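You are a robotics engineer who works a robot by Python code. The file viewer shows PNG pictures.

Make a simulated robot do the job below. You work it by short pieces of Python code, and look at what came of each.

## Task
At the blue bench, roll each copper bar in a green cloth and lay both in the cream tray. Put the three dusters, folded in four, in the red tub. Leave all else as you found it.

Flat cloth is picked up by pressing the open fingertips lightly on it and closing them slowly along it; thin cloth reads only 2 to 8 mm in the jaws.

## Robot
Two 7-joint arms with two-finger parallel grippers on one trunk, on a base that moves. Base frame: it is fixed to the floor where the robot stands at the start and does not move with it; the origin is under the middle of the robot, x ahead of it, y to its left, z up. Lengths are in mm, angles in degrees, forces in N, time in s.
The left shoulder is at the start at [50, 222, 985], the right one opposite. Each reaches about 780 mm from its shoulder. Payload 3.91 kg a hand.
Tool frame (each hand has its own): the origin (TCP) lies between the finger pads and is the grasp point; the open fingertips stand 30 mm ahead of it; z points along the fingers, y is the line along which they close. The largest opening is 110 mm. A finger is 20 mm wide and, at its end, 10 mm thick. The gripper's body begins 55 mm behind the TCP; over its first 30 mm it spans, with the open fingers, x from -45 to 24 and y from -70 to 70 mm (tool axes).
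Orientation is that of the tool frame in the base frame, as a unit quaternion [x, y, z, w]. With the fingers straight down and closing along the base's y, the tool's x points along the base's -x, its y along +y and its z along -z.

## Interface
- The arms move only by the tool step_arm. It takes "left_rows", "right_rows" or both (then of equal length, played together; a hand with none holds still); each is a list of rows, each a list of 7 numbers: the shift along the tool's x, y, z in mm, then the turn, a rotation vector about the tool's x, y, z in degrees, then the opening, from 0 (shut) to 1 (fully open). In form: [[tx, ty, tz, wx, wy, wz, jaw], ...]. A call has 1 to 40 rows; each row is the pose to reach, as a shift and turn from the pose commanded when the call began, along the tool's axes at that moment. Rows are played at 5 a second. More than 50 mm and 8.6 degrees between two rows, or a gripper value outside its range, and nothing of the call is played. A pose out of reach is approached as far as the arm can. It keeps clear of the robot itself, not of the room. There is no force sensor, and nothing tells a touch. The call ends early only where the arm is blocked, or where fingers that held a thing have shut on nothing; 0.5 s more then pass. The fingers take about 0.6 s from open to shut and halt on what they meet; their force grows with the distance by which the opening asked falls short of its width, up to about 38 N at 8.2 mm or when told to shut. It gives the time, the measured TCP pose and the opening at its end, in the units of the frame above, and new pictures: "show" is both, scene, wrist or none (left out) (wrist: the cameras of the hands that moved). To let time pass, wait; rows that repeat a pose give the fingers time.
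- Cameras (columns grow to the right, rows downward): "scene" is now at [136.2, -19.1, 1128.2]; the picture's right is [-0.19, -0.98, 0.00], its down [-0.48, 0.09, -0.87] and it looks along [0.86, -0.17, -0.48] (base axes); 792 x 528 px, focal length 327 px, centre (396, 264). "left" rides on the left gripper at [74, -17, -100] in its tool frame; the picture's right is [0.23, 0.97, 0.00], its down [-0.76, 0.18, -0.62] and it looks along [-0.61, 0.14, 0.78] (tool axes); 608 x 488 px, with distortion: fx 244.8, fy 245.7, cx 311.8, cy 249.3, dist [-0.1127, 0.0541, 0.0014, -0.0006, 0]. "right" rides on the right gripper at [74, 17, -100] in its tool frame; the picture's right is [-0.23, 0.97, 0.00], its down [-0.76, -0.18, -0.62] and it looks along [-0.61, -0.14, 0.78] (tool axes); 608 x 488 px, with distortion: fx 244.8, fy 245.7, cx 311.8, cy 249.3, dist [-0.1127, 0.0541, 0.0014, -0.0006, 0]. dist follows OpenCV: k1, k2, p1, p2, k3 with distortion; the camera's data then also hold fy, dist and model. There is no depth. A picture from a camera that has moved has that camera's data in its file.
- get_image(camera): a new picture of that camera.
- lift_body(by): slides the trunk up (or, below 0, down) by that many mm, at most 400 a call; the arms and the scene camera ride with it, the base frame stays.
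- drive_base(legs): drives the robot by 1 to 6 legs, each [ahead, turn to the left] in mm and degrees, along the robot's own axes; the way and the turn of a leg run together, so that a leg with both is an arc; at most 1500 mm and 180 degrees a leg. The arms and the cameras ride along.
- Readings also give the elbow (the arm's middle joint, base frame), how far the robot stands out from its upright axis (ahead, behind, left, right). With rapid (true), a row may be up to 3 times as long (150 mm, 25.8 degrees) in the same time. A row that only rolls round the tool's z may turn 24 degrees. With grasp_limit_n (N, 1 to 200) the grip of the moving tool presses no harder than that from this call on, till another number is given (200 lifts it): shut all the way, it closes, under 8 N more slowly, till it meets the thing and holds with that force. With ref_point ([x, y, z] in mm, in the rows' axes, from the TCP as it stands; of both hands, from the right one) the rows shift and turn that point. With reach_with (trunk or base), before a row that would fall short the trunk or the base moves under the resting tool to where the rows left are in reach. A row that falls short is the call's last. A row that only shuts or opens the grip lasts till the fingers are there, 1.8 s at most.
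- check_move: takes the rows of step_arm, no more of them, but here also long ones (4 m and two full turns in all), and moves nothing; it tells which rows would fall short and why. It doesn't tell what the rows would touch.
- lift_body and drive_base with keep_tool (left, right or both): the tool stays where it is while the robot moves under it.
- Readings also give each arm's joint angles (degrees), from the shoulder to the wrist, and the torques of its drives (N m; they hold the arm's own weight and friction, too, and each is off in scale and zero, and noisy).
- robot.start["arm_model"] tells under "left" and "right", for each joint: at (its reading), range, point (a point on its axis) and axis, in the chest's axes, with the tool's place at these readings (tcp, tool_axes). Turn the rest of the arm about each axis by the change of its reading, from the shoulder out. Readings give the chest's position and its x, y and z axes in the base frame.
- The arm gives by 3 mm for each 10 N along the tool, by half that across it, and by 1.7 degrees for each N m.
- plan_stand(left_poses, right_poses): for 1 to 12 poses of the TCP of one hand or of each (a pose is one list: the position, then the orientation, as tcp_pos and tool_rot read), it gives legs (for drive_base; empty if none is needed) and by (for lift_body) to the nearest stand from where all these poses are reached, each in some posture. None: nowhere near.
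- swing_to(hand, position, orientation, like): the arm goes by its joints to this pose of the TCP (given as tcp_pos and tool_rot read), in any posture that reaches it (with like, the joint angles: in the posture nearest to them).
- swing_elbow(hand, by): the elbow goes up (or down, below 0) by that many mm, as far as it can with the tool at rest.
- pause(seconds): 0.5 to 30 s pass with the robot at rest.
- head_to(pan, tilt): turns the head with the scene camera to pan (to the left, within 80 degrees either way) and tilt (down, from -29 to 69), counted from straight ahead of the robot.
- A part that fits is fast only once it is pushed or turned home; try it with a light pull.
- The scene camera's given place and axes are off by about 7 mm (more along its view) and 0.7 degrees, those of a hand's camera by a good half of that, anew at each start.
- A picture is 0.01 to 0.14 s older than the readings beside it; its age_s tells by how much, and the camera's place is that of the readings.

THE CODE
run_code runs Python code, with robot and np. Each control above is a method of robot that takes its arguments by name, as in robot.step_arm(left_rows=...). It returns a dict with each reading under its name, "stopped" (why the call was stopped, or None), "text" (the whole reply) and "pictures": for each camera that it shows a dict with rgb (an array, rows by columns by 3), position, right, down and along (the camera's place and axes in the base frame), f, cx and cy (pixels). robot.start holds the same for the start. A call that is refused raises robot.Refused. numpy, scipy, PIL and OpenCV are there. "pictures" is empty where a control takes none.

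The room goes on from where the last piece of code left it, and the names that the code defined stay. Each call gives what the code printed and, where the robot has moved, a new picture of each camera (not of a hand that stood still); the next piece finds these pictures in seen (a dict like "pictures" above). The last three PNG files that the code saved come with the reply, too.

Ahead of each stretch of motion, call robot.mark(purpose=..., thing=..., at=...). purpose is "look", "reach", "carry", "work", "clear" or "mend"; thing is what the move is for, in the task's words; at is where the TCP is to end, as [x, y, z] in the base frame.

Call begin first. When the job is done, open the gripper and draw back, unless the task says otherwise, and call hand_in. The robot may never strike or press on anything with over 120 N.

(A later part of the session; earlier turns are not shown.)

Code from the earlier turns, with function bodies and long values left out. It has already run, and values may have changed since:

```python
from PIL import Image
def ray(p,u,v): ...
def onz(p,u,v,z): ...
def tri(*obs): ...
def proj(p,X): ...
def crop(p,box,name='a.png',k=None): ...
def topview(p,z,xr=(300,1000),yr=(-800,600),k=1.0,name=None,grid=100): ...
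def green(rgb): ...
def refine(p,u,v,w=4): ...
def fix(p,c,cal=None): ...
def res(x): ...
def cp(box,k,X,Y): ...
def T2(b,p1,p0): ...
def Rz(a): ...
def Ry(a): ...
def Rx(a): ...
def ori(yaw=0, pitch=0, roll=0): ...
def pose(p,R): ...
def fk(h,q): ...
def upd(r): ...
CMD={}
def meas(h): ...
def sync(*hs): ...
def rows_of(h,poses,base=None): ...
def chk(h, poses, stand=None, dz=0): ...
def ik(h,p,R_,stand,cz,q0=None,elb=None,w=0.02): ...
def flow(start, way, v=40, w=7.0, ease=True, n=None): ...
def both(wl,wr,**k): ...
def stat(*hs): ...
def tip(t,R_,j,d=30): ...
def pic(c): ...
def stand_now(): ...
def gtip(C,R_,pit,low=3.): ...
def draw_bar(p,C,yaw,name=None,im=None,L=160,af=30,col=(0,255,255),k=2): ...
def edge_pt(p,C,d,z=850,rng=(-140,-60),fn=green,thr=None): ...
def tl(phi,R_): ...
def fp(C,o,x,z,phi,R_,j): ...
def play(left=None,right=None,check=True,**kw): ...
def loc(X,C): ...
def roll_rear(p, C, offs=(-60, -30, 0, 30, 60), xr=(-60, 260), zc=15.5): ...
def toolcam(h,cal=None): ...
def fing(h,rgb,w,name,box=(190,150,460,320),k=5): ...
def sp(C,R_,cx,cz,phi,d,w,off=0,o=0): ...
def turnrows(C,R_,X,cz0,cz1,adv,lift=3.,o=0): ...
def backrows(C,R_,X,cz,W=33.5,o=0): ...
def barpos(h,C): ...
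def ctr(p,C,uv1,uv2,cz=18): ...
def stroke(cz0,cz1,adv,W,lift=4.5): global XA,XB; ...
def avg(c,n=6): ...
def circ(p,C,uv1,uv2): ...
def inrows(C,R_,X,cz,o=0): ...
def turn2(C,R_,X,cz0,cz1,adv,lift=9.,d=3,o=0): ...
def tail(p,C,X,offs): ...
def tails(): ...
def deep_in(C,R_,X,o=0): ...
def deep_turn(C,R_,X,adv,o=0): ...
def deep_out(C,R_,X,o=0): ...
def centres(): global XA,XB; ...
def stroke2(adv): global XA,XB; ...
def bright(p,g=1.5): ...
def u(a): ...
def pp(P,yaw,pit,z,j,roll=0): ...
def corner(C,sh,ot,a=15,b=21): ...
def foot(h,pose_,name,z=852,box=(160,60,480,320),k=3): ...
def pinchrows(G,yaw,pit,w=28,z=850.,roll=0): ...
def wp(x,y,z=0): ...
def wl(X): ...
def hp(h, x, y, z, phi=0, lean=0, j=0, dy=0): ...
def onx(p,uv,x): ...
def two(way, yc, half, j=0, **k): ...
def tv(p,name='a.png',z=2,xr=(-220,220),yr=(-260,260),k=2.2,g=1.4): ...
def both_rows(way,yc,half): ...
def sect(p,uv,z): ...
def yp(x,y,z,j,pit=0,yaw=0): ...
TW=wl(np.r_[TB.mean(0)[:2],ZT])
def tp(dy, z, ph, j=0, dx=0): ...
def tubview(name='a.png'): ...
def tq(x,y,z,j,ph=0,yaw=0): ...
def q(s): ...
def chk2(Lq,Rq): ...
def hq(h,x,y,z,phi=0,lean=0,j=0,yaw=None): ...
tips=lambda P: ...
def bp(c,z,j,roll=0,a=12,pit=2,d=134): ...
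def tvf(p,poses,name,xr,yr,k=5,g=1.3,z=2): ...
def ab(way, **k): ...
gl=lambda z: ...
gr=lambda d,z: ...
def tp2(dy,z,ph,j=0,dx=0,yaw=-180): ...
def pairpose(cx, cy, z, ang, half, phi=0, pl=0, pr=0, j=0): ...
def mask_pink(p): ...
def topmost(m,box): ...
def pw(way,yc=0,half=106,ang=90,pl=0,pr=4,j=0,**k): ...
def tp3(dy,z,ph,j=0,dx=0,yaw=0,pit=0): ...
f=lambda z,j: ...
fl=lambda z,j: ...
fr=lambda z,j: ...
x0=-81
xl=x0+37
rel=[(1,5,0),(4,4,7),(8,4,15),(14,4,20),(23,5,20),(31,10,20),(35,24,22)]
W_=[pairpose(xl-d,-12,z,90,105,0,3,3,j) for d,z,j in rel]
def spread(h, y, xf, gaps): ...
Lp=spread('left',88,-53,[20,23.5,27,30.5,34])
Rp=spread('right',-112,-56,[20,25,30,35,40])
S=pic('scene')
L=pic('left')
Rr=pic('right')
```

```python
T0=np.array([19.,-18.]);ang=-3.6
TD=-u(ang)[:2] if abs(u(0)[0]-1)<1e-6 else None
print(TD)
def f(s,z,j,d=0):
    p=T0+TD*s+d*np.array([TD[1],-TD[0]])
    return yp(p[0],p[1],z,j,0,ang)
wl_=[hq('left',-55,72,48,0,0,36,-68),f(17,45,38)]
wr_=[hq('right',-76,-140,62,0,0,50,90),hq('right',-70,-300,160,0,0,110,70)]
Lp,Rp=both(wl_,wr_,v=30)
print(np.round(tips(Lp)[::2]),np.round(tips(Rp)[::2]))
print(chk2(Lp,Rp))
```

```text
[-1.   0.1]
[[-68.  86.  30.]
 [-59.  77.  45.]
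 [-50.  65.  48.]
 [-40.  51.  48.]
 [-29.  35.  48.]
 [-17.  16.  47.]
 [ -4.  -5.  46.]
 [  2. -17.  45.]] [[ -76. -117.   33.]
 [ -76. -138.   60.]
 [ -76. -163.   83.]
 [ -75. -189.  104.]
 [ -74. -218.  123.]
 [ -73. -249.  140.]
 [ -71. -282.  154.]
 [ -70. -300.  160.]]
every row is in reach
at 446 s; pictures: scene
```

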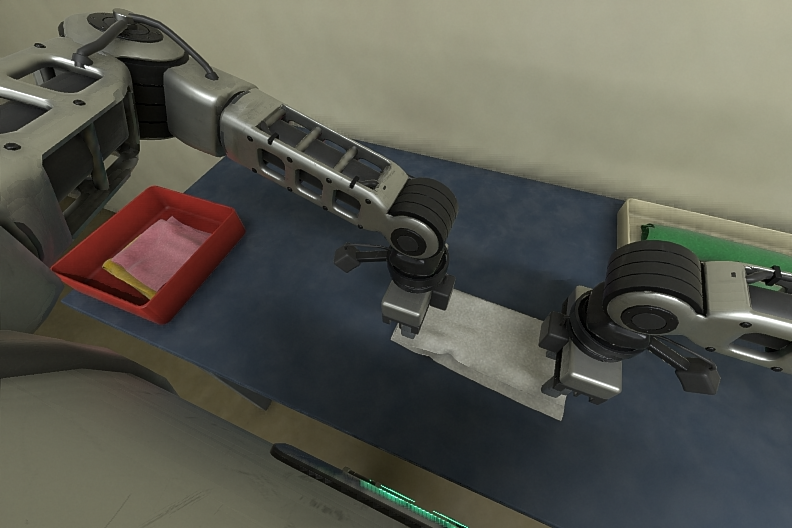

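```python
robot.mark(purpose='reach',thing='white duster',at=Lp[-1][0].tolist())
play(Lp,Rp);stat()
S=pic('scene');L=pic('left')
tvf(S,[f(17,0,38)],'a.png',xr=(-150,80),yr=(-180,150),k=4,g=1)
tvf(L,[f(17,0,38)],'b.png',xr=(-150,80),yr=(-180,150),k=4,g=1)
```

```text
left t 449.7 tcp [ 600.5 -176.8  924.7] err [-0.2  0.2 -0.3] [ 0.2  0.2 -0.1] w 36.4 q [80, 12, -98, 92, 79, -81, 79] chest z 1221.8
right t 449.7 tcp [ 506.  -452.9 1040.1] err [-0.2  0.5  0.1] [ 0.   0.  -0.1] w 108.4 q [85, 78, -83, 129, 91, -92, -19] chest z 1221.8
left t 449.7 tcp [ 600.5 -176.8  924.7] err [-0.2  0.2 -0.3] [ 0.2  0.2 -0.1] w 36.4 q [80, 12, -98, 92, 79, -81, 79] chest z 1221.8
right t 449.7 tcp [ 506.  -452.9 1040.1] err [-0.2  0.5  0.1] [ 0.   0.  -0.1] w 108.4 q [85, 78, -83, 129, 91, -92, -19] chest z 1221.8
at 450 s; pictures: scene, right, left, a.png, b.png
```

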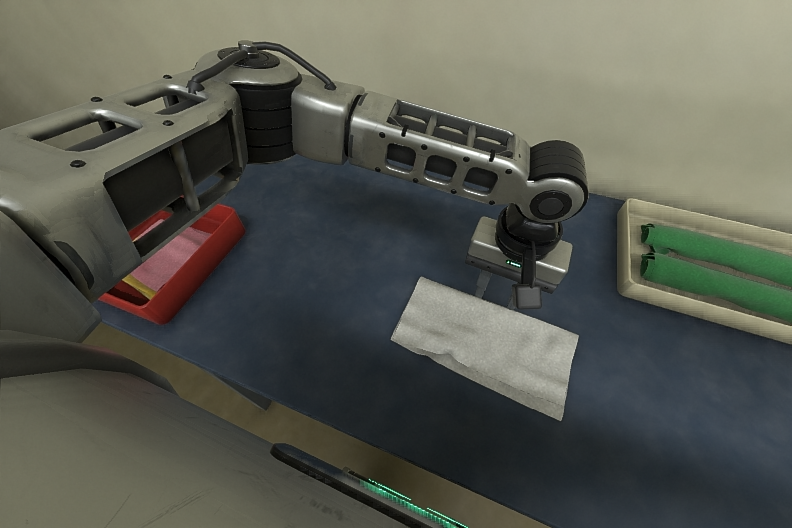

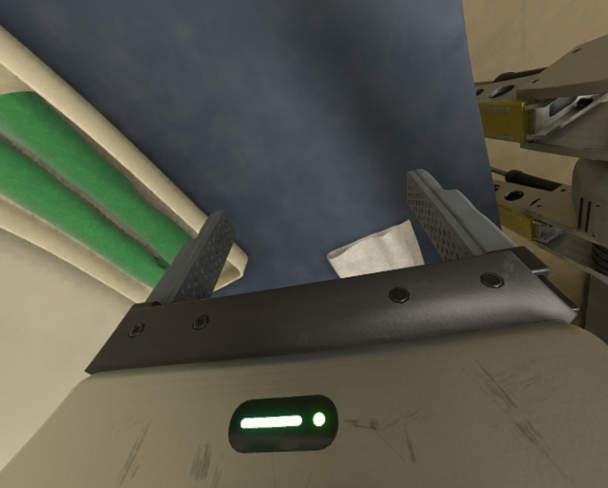

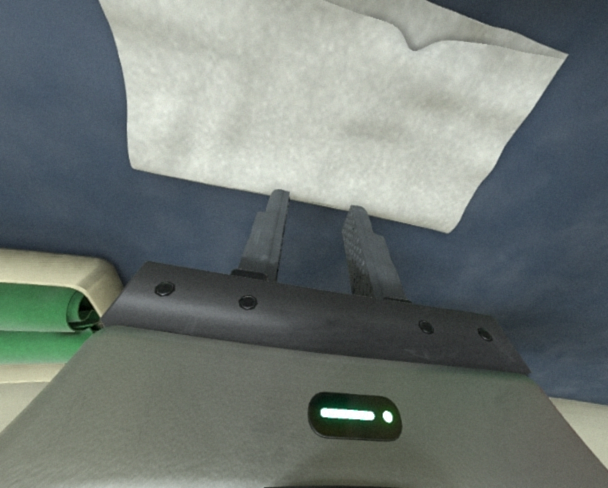

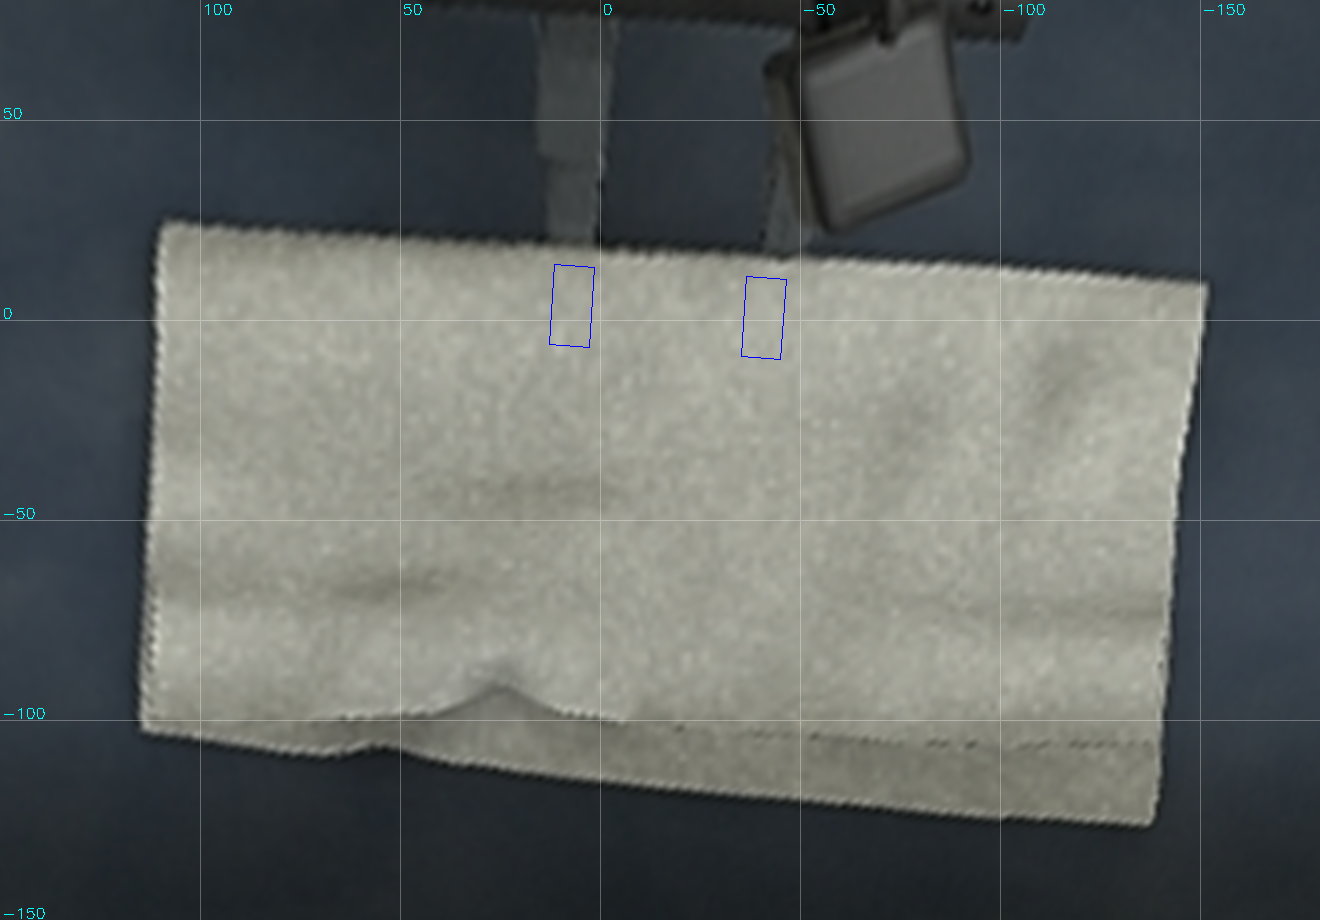

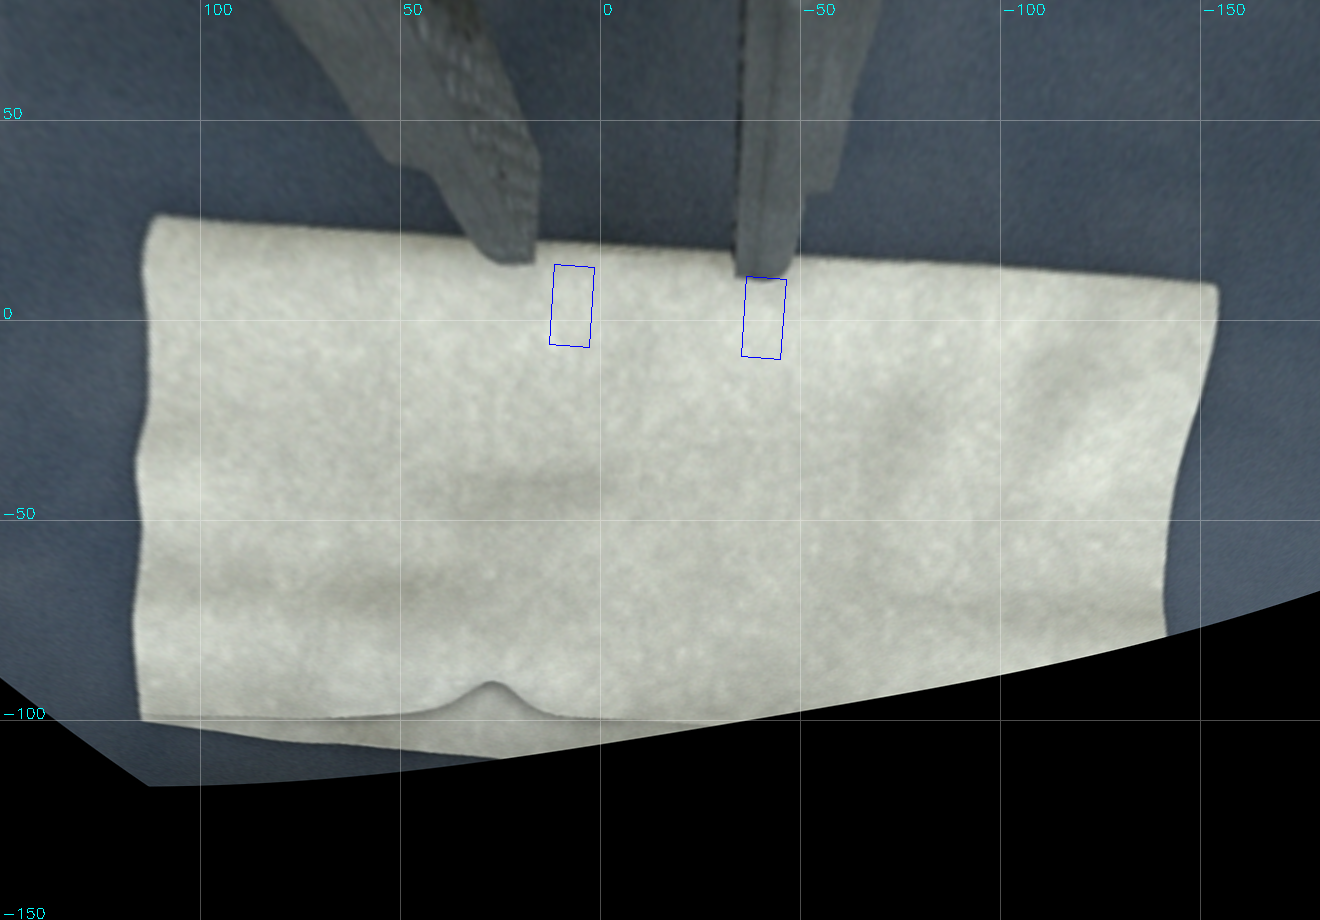

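```python
T0=np.array([17.5,-19.]);ang=-3.4;TD=-u(ang)[:2]
P=[f(17,28,38),f(17,10,38),f(17,2,38),f(17,-1,38)]+[f(17,-1,j) for j in(34,29.5,25,20.5,16,11.5,6,0,0)]+[f(17,6,0),f(18,18,0),f(20,32,0),f(22,42,0)]
robot.mark(purpose='work',thing='white duster',at=P[-1][0].tolist())
play(P);stat('left')
S=pic('scene');L=pic('left');Rr=pic('right')
crop(bright(S,1.1),(380,240,600,430),'a.png',5)
tv(L,'b.png',xr=(-150,80),yr=(-180,150),k=3.5,g=1)
```

```text
left t 453.9 tcp [ 593.7 -177.3  921.2] err [-0.4 -0.  -0.8] [ 0.4  0.2 -0.1] w 2.2 q [79, 11, -98, 93, 79, -80, 80] chest z 1221.6
left t 453.9 tcp [ 593.7 -177.3  921.2] err [-0.4 -0.  -0.8] [ 0.4  0.2 -0.1] w 2.2 q [79, 11, -98, 93, 79, -80, 80] chest z 1221.6
at 454 s; pictures: scene, left, a.png, b.png
```

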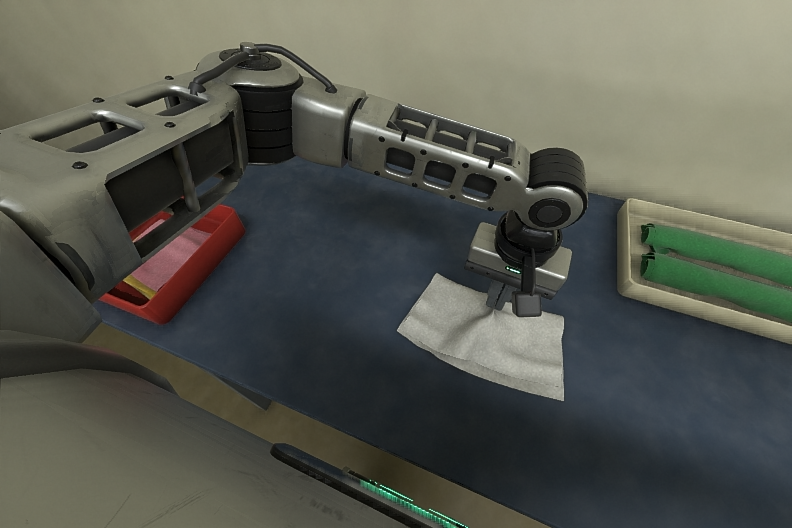

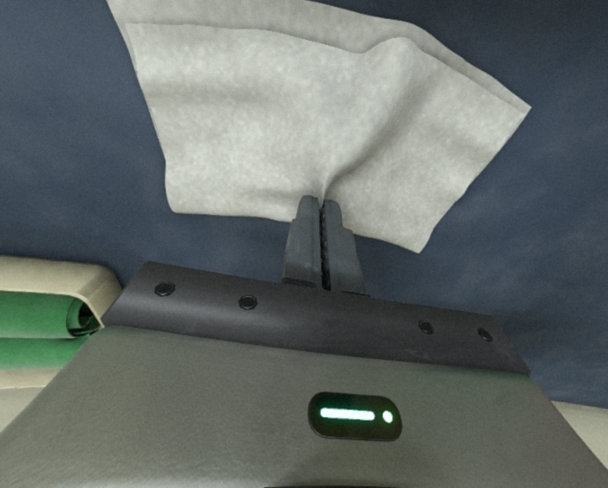

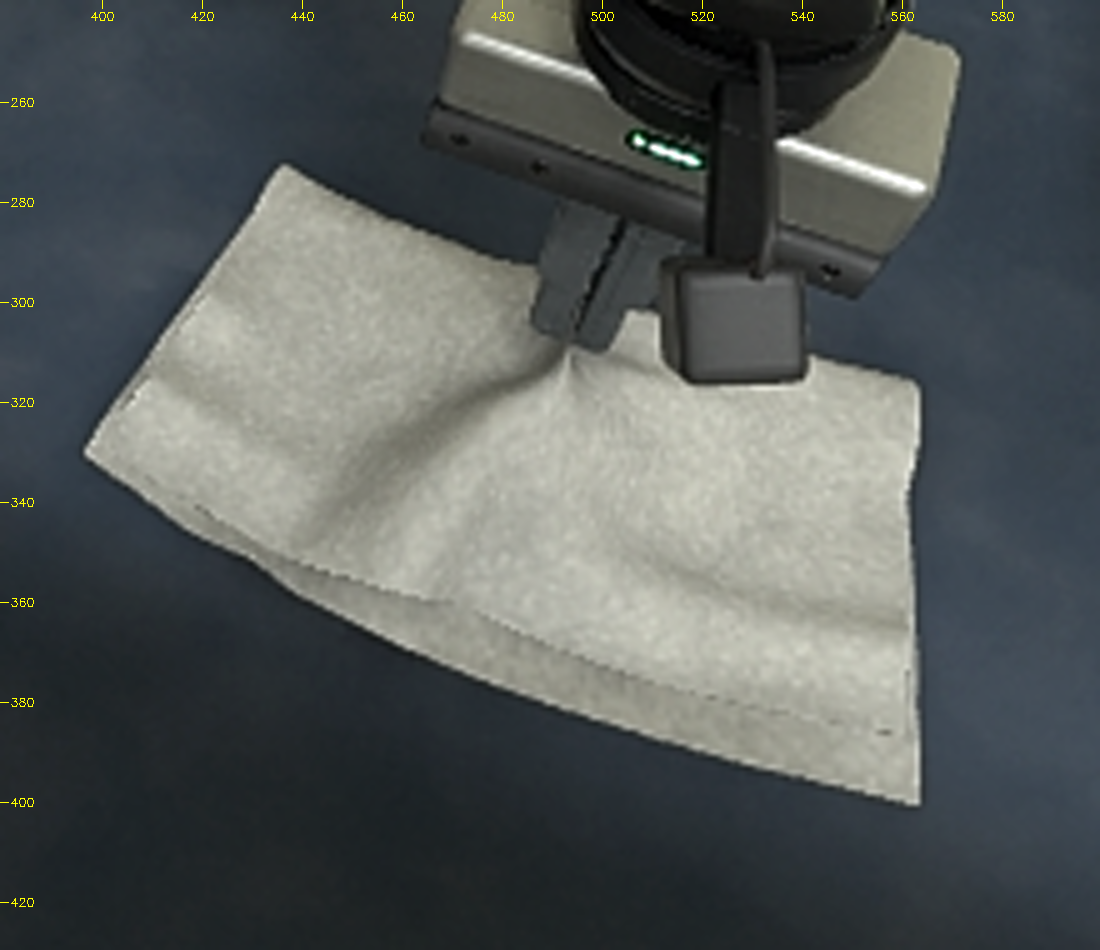

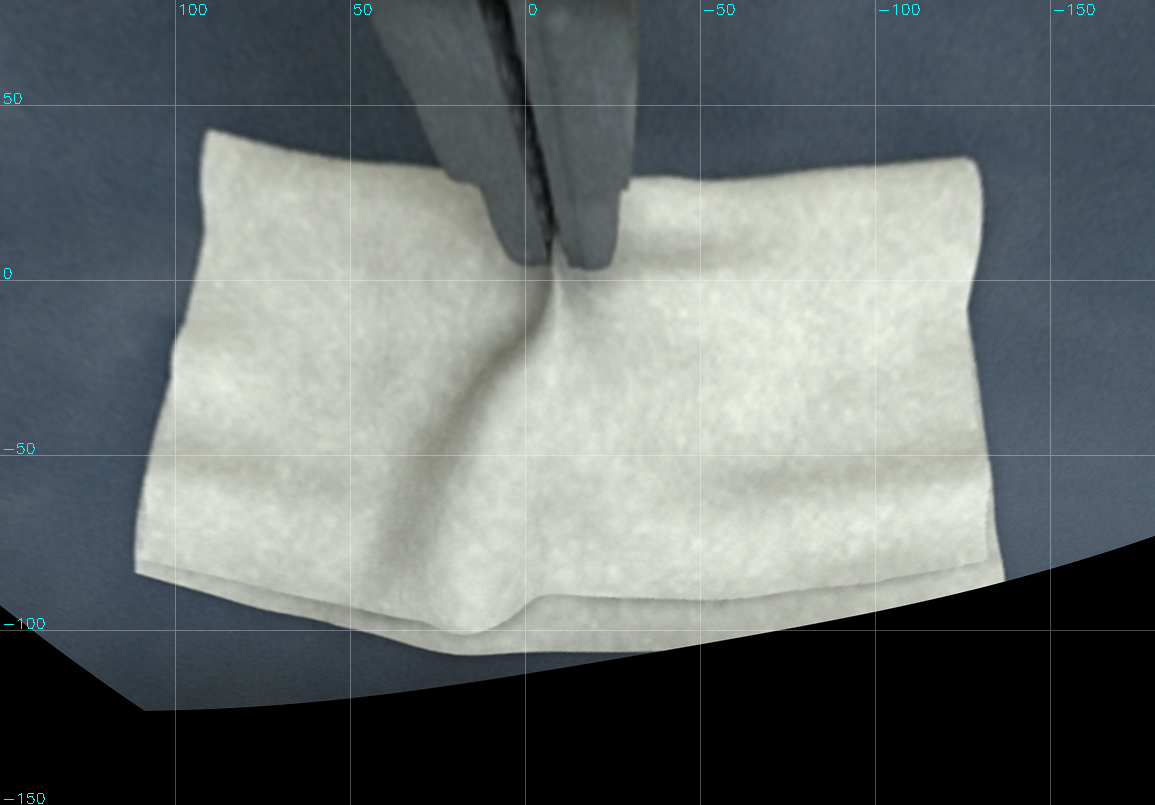

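```python
P=[f(22,36,0),f(22,34,20),f(24,34,46),f(40,33,52,1),f(54,24,52,2),f(56,12,52,2)]
print(np.round(tips(P)))
robot.mark(purpose='work',thing='white duster',at=P[-1][0].tolist())
play(P);stat('left')
S=pic('scene');L=pic('left');Rr=pic('right')
crop(bright(S,1.1),(380,240,600,430),'a.png',5)
tvf(L,[f(56,0,52,2)],'b.png',xr=(-150,80),yr=(-180,150),k=3.5,g=1)
tvf(S,[f(56,0,52,2)],'c.png',xr=(-150,80),yr=(-180,150),k=3.5,g=1)
```

```text
[[ -4. -18.  36.]
 [ -4. -18.  34.]
 [ -6. -18.  34.]
 [-22. -16.  33.]
 [-36. -14.  24.]
 [-38. -14.  12.]]
left t 455.6 tcp [ 560.8 -170.4  891. ] err [ 0.1  0.2 -1. ] [ 0.   0.1 -0. ] w 51.5 q [76, 12, -102, 99, 74, -78, 86] chest z 1221.6
left t 455.6 tcp [ 560.8 -170.4  891. ] err [ 0.1  0.2 -1. ] [ 0.   0.1 -0. ] w 51.5 q [76, 12, -102, 99, 74, -78, 86] chest z 1221.6
at 456 s; pictures: scene, left, a.png, b.png, c.png
```

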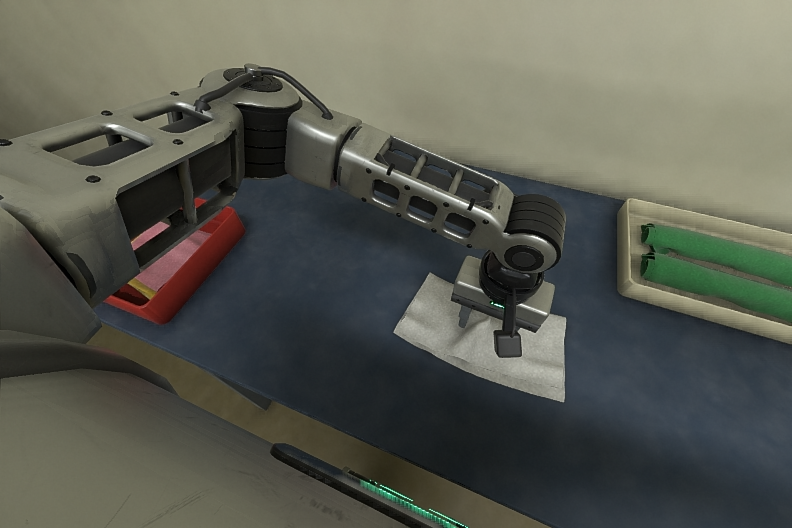

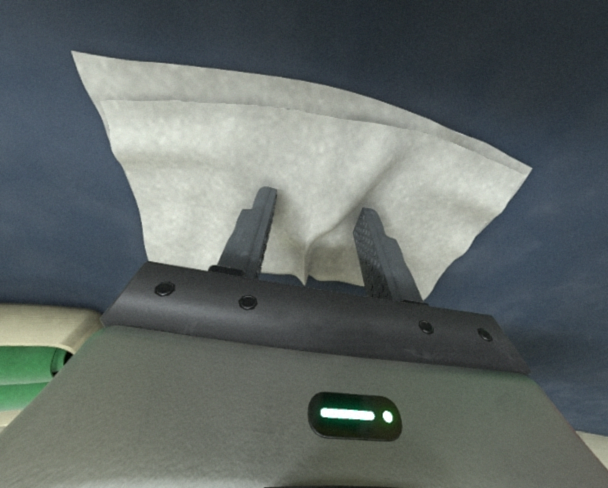

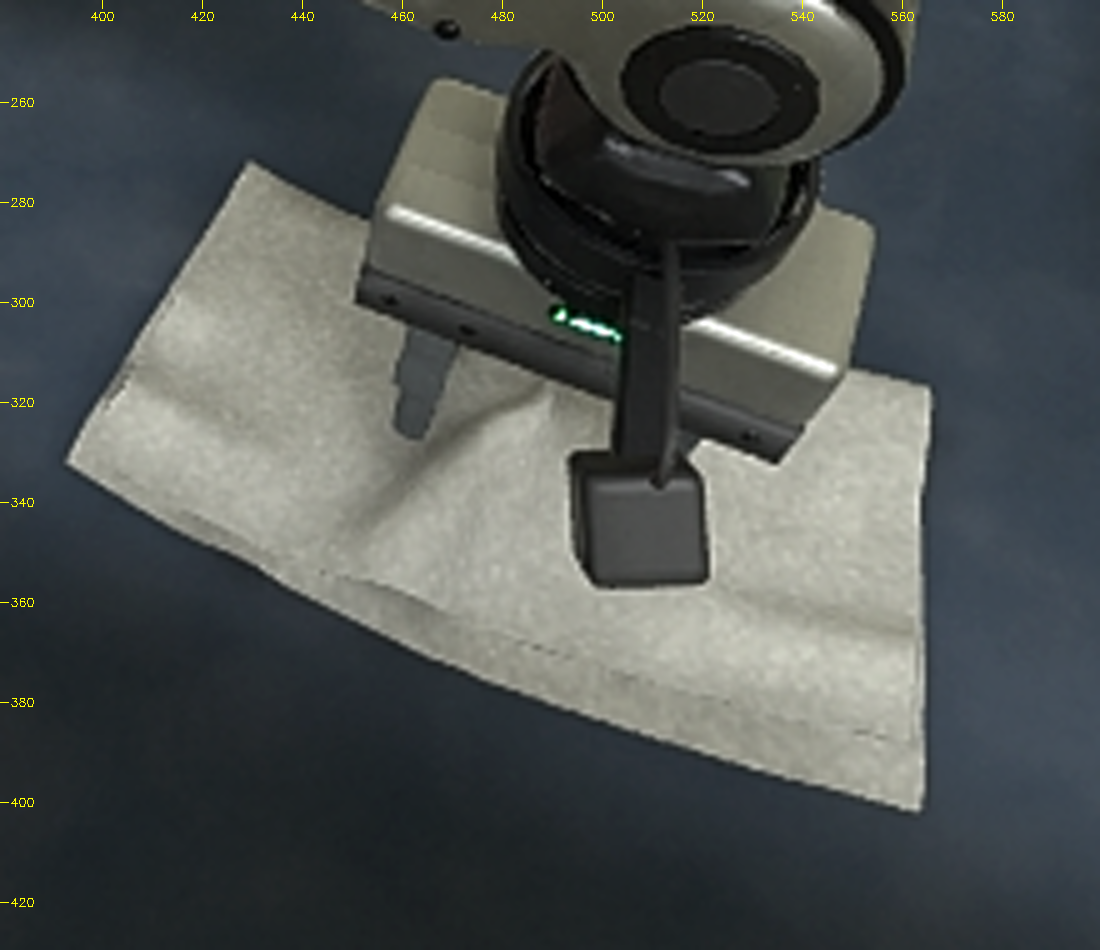

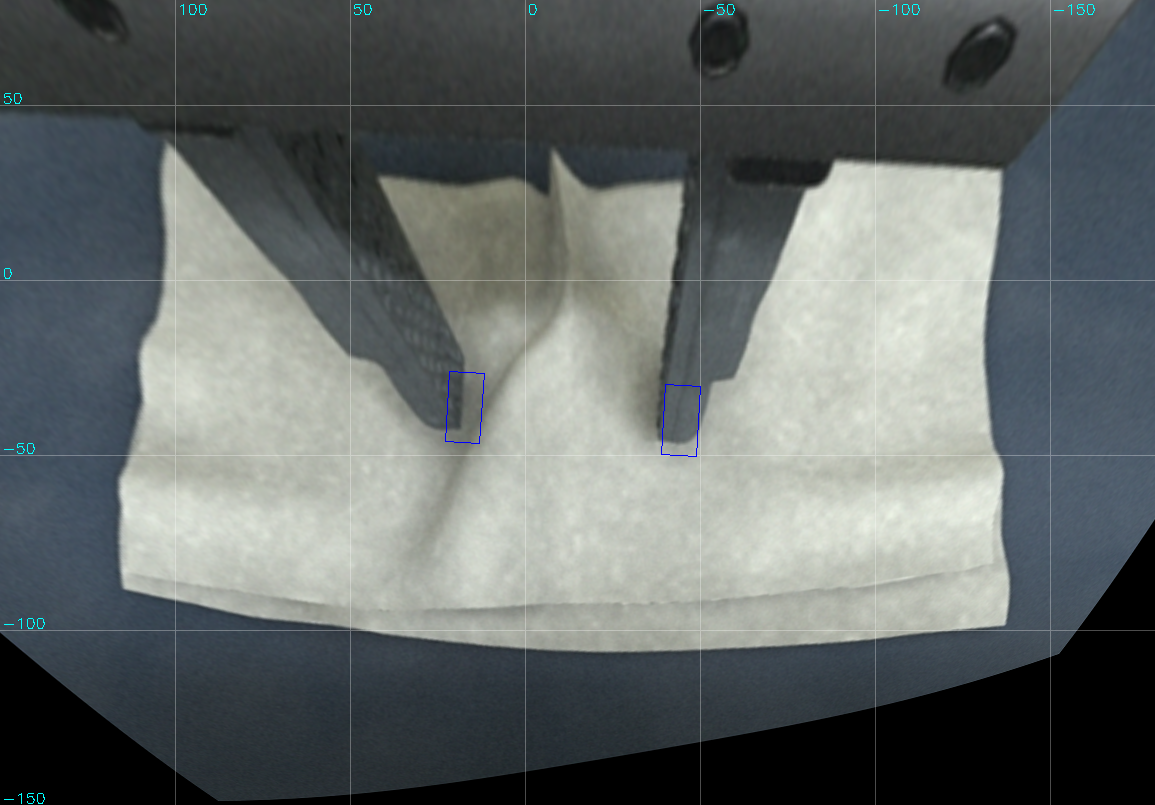

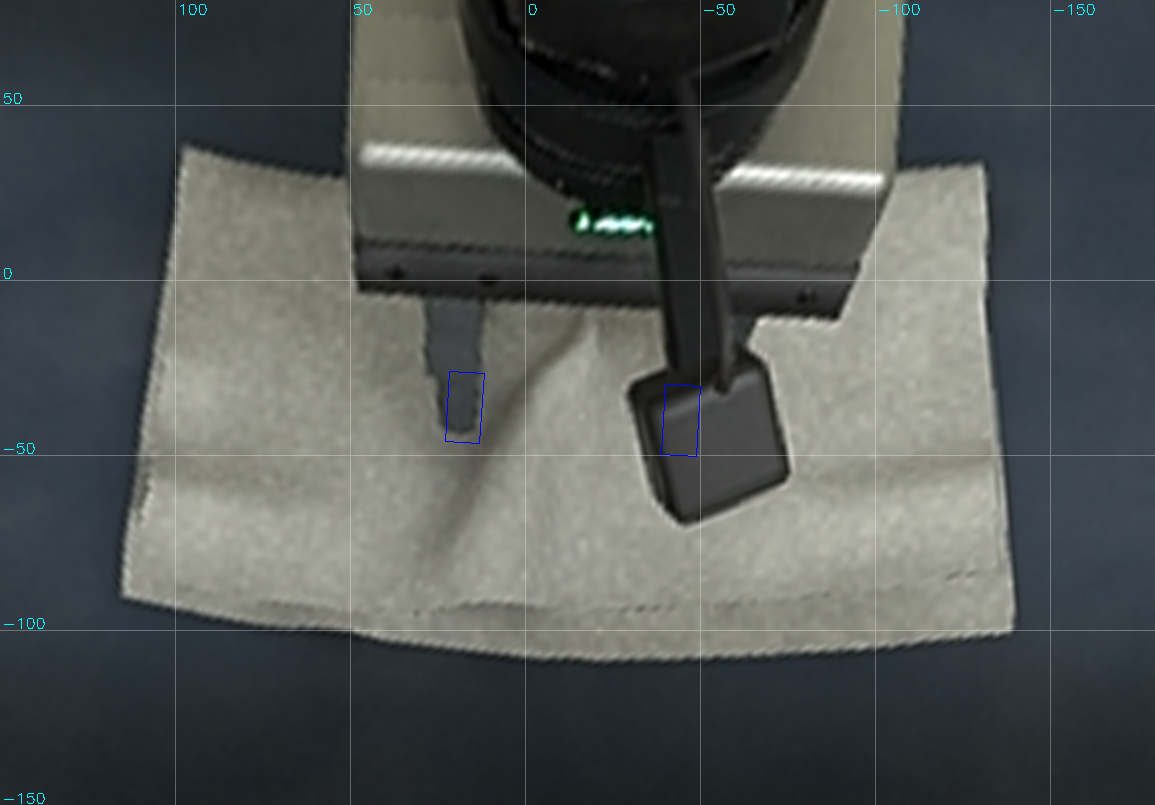

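```python
P=[f(56,4,52,2),f(56,0,52,2)]+[f(56,0,j,2) for j in(47,41,35,29,23,17,11,5,0,0)]+[f(56,6,0,2),f(56,20,0,2),f(56,40,0,2)]
robot.mark(purpose='work',thing='white duster',at=P[-1][0].tolist())
play(P);stat('left')
S=pic('scene');L=pic('left');Rr=pic('right')
crop(bright(S,1.1),(380,240,600,430),'a.png',5)
tv(L,'b.png',xr=(-150,80),yr=(-180,150),k=3.5,g=1)
```

```text
left t 460.0 tcp [ 560.6 -170.2  919.5] err [-0.1  0.4 -0.5] [-0.1  0.  -0. ] w 2.9 q [79, 13, -99, 101, 77, -81, 87] chest z 1221.6
left t 460.0 tcp [ 560.6 -170.2  919.5] err [-0.1  0.4 -0.5] [-0.1  0.  -0. ] w 2.9 q [79, 13, -99, 101, 77, -81, 87] chest z 1221.6
at 460 s; pictures: scene, left, a.png, b.png
```

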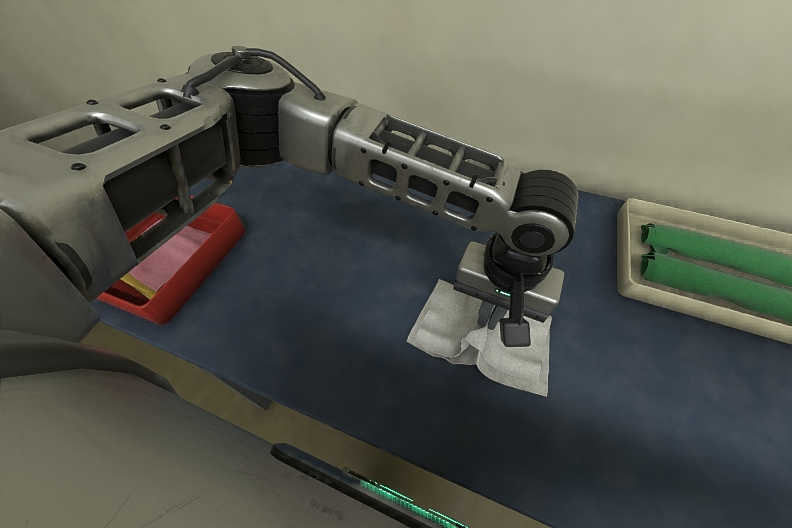

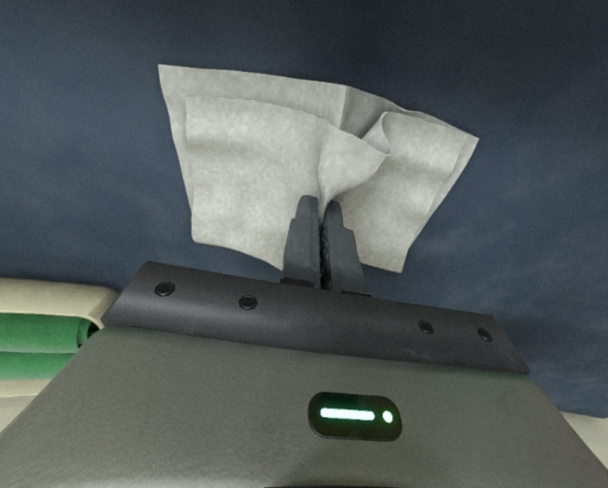

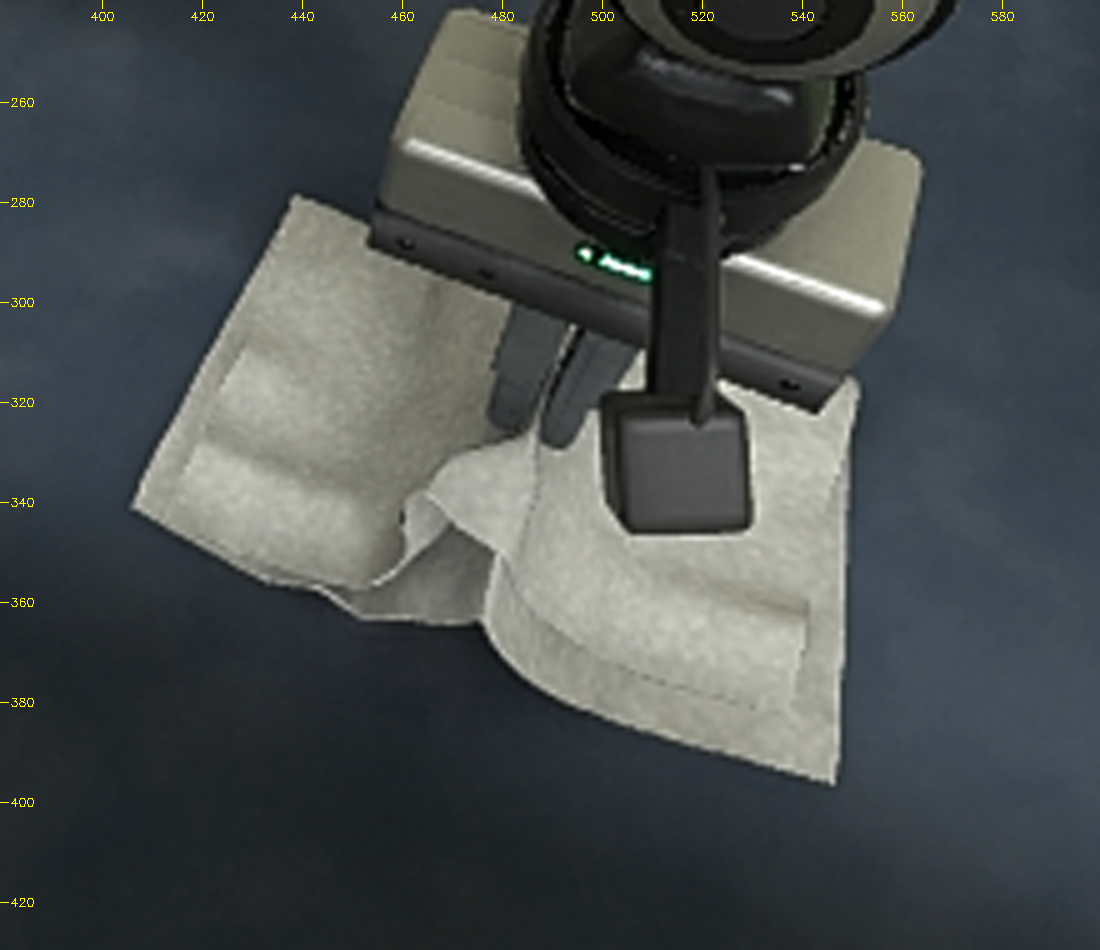

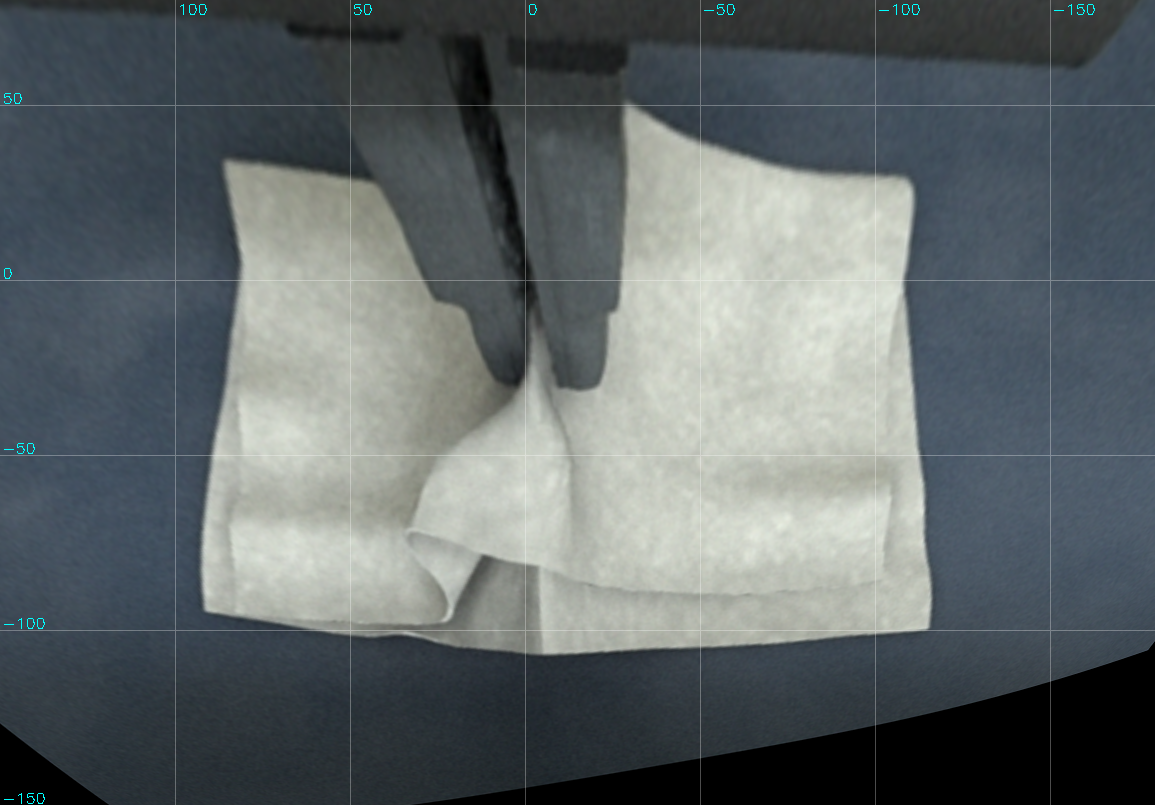

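```python
crop(bright(L,1),(280,60,440,230),'a.png',6)
for nm,s,l in[('bottom apex',(477,363),(345,85)),('top pleat a',(465,338),(388,153)),('top pleat b',(460,342),(384,112))]:
    X,e=tri((S,*s),(L,*l));print(nm,wl(X),e)
crop(bright(Rr,1.2),(300,180,460,300),'b.png',6)
```

```text
bottom apex [-109.4  -12.4   49.1] [0.8, 0.8]
top pleat a [-88.2  11.2  63.8] [0.4, 0.4]
top pleat b [-98.5  11.1  57.7] [6.3, 6.3]
at 460 s; pictures: a.png, b.png
```

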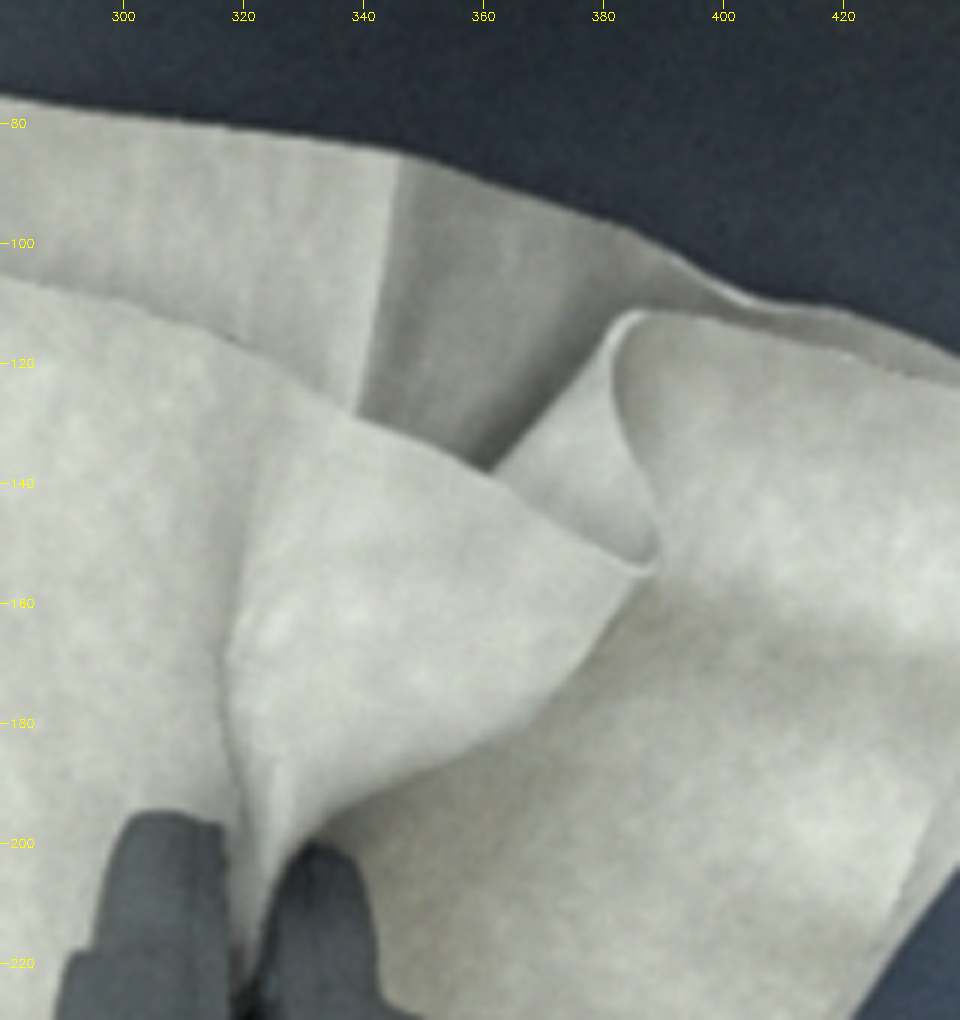

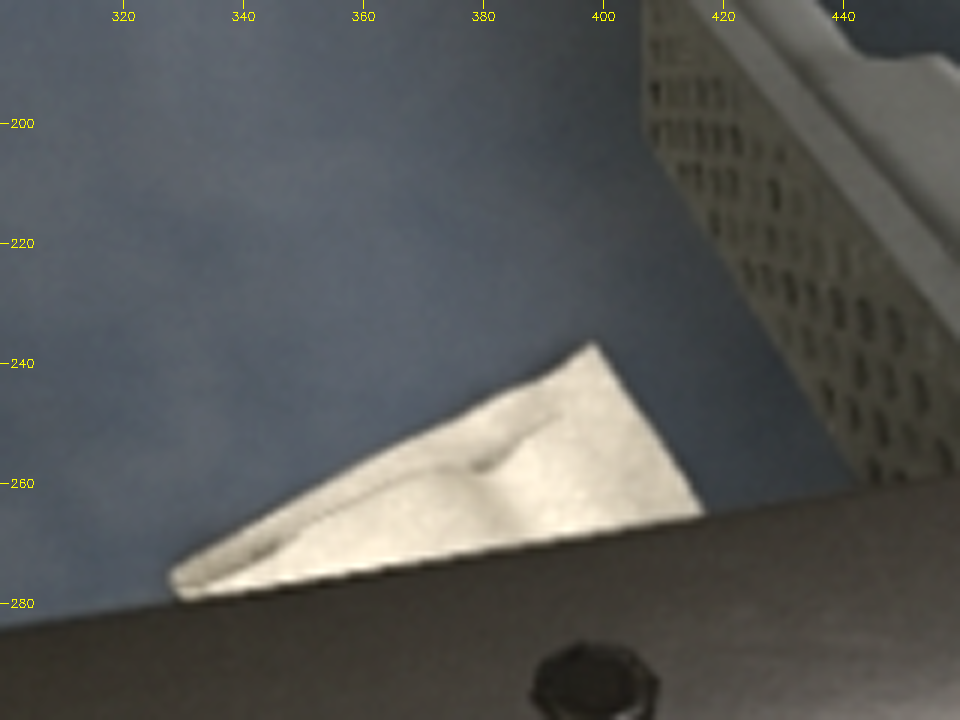

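```python
P=flow(CMD['left'],[f(56,100,0,2),f(56,140,0,2)],v=18)
robot.mark(purpose='carry',thing='white duster',at=P[-1][0].tolist())
play(P);stat('left')
S=pic('scene');L=pic('left');Rr=pic('right')
crop(bright(S,1.1),(400,220,620,410),'a.png',5)
crop(bright(L,1),(220,60,440,260),'b.png',5)
```

```text
left t 461.8 tcp [ 560.6 -170.2 1019.7] err [-0.1  0.4 -0.3] [-0.1 -0.1 -0.1] w 2.9 q [88, 14, -91, 106, 88, -89, 88] chest z 1223.2
left t 461.8 tcp [ 560.6 -170.2 1019.7] err [-0.1  0.4 -0.3] [-0.1 -0.1 -0.1] w 2.9 q [88, 14, -91, 106, 88, -89, 88] chest z 1223.2
at 463 s; pictures: scene, left, a.png, b.png
```

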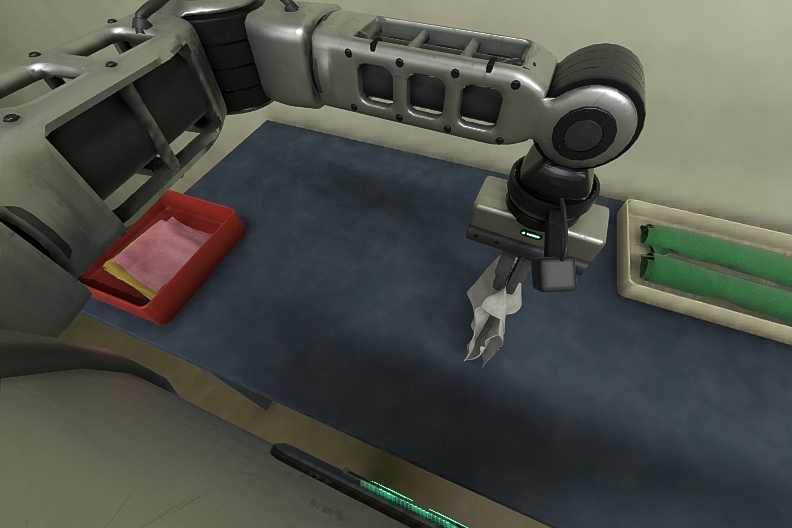

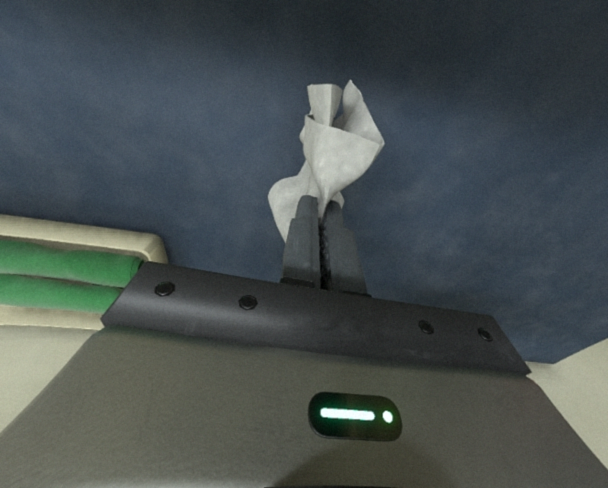

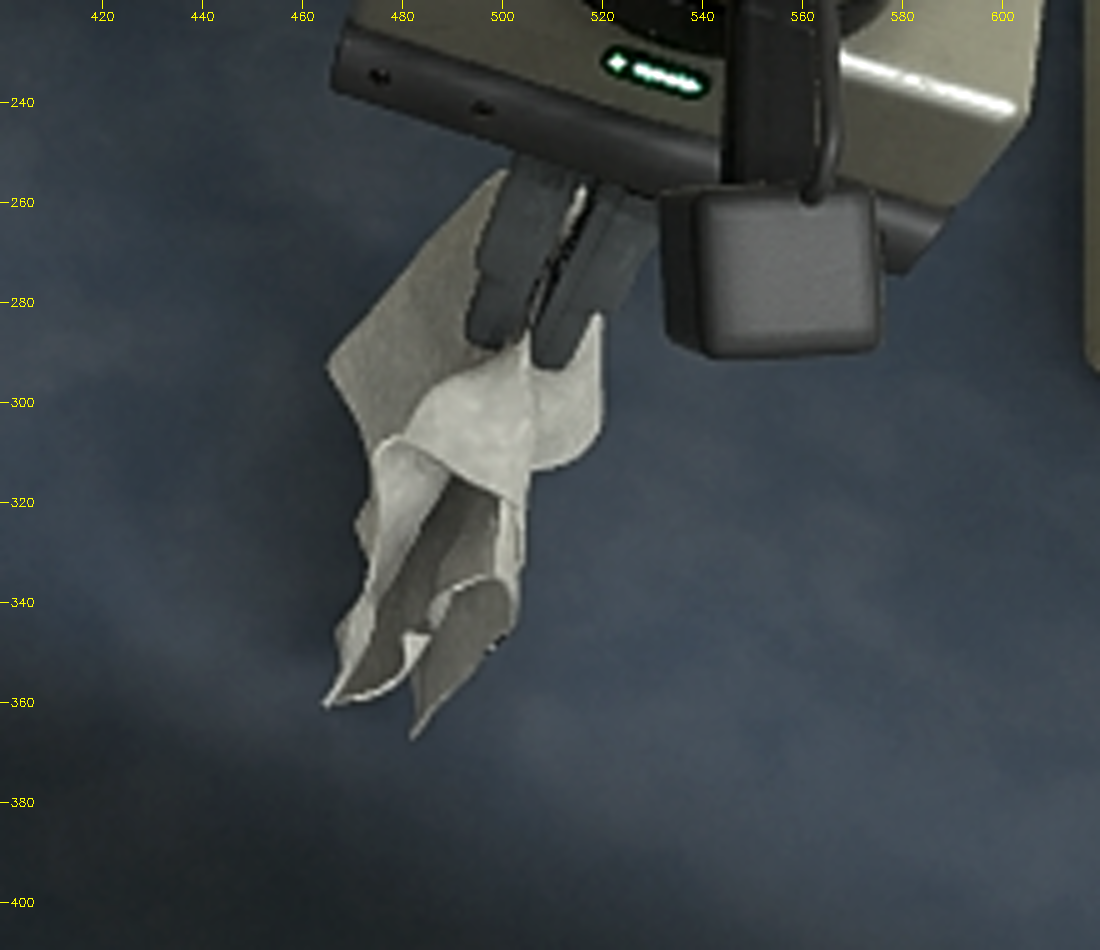

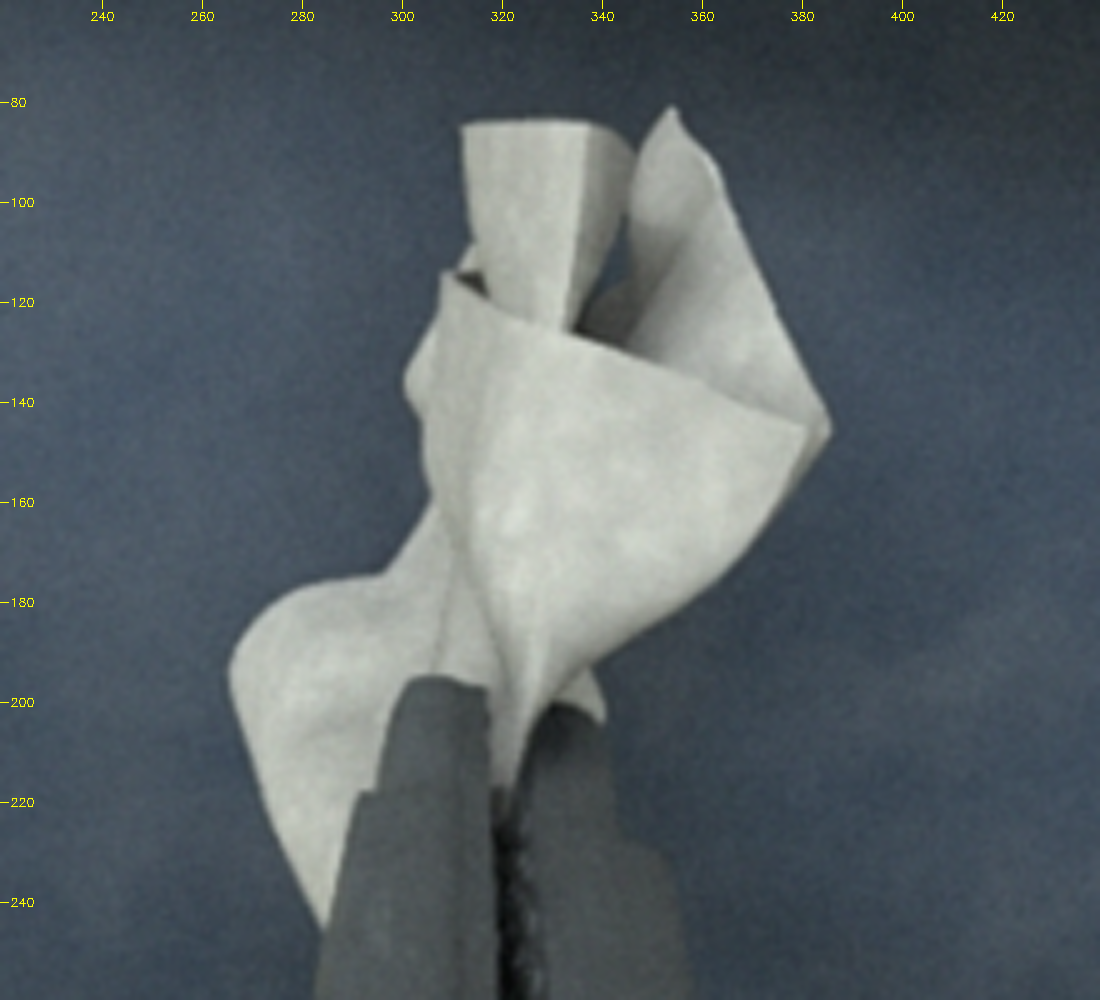

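```python
for nm,s,l in[('left hem corner',(464.5,361),(354,80)),('left tube corner',(465,293),(340,204)),('right tube',(518,309),(270,183)),('inner apex',(497,335),(336,84)),('outer left',(477,307),(385,145)),('outer right',(504,320),(308,114))]:
    X,e=tri((S,*s),(L,*l));print(nm,wl(X),e)
print(wl(CMD['left'][0]), TW)
tubview('a.png')
tv(S,'b.png',z=18,xr=(-250,50),yr=(400,720),k=3,g=1.2)
```

```text
left hem corner [-110.2    4.9   46.6] [2.5, 2.5]
left tube corner [19.8 29.5  4.4] [1.8, 1.8]
right tube [-16.9 -49.   60.6] [1.1, 1.1]
inner apex [-108.8  -16.   142.8] [1.2, 1.2]
outer left [-89.   12.  152.9] [0.8, 0.8]
outer right [-93.6 -22.7 149. ] [3.0, 3.0]
[-38.3 -13.7 170. ] [-102.   551.2    0. ]
at 463 s; pictures: a.png, b.png
```

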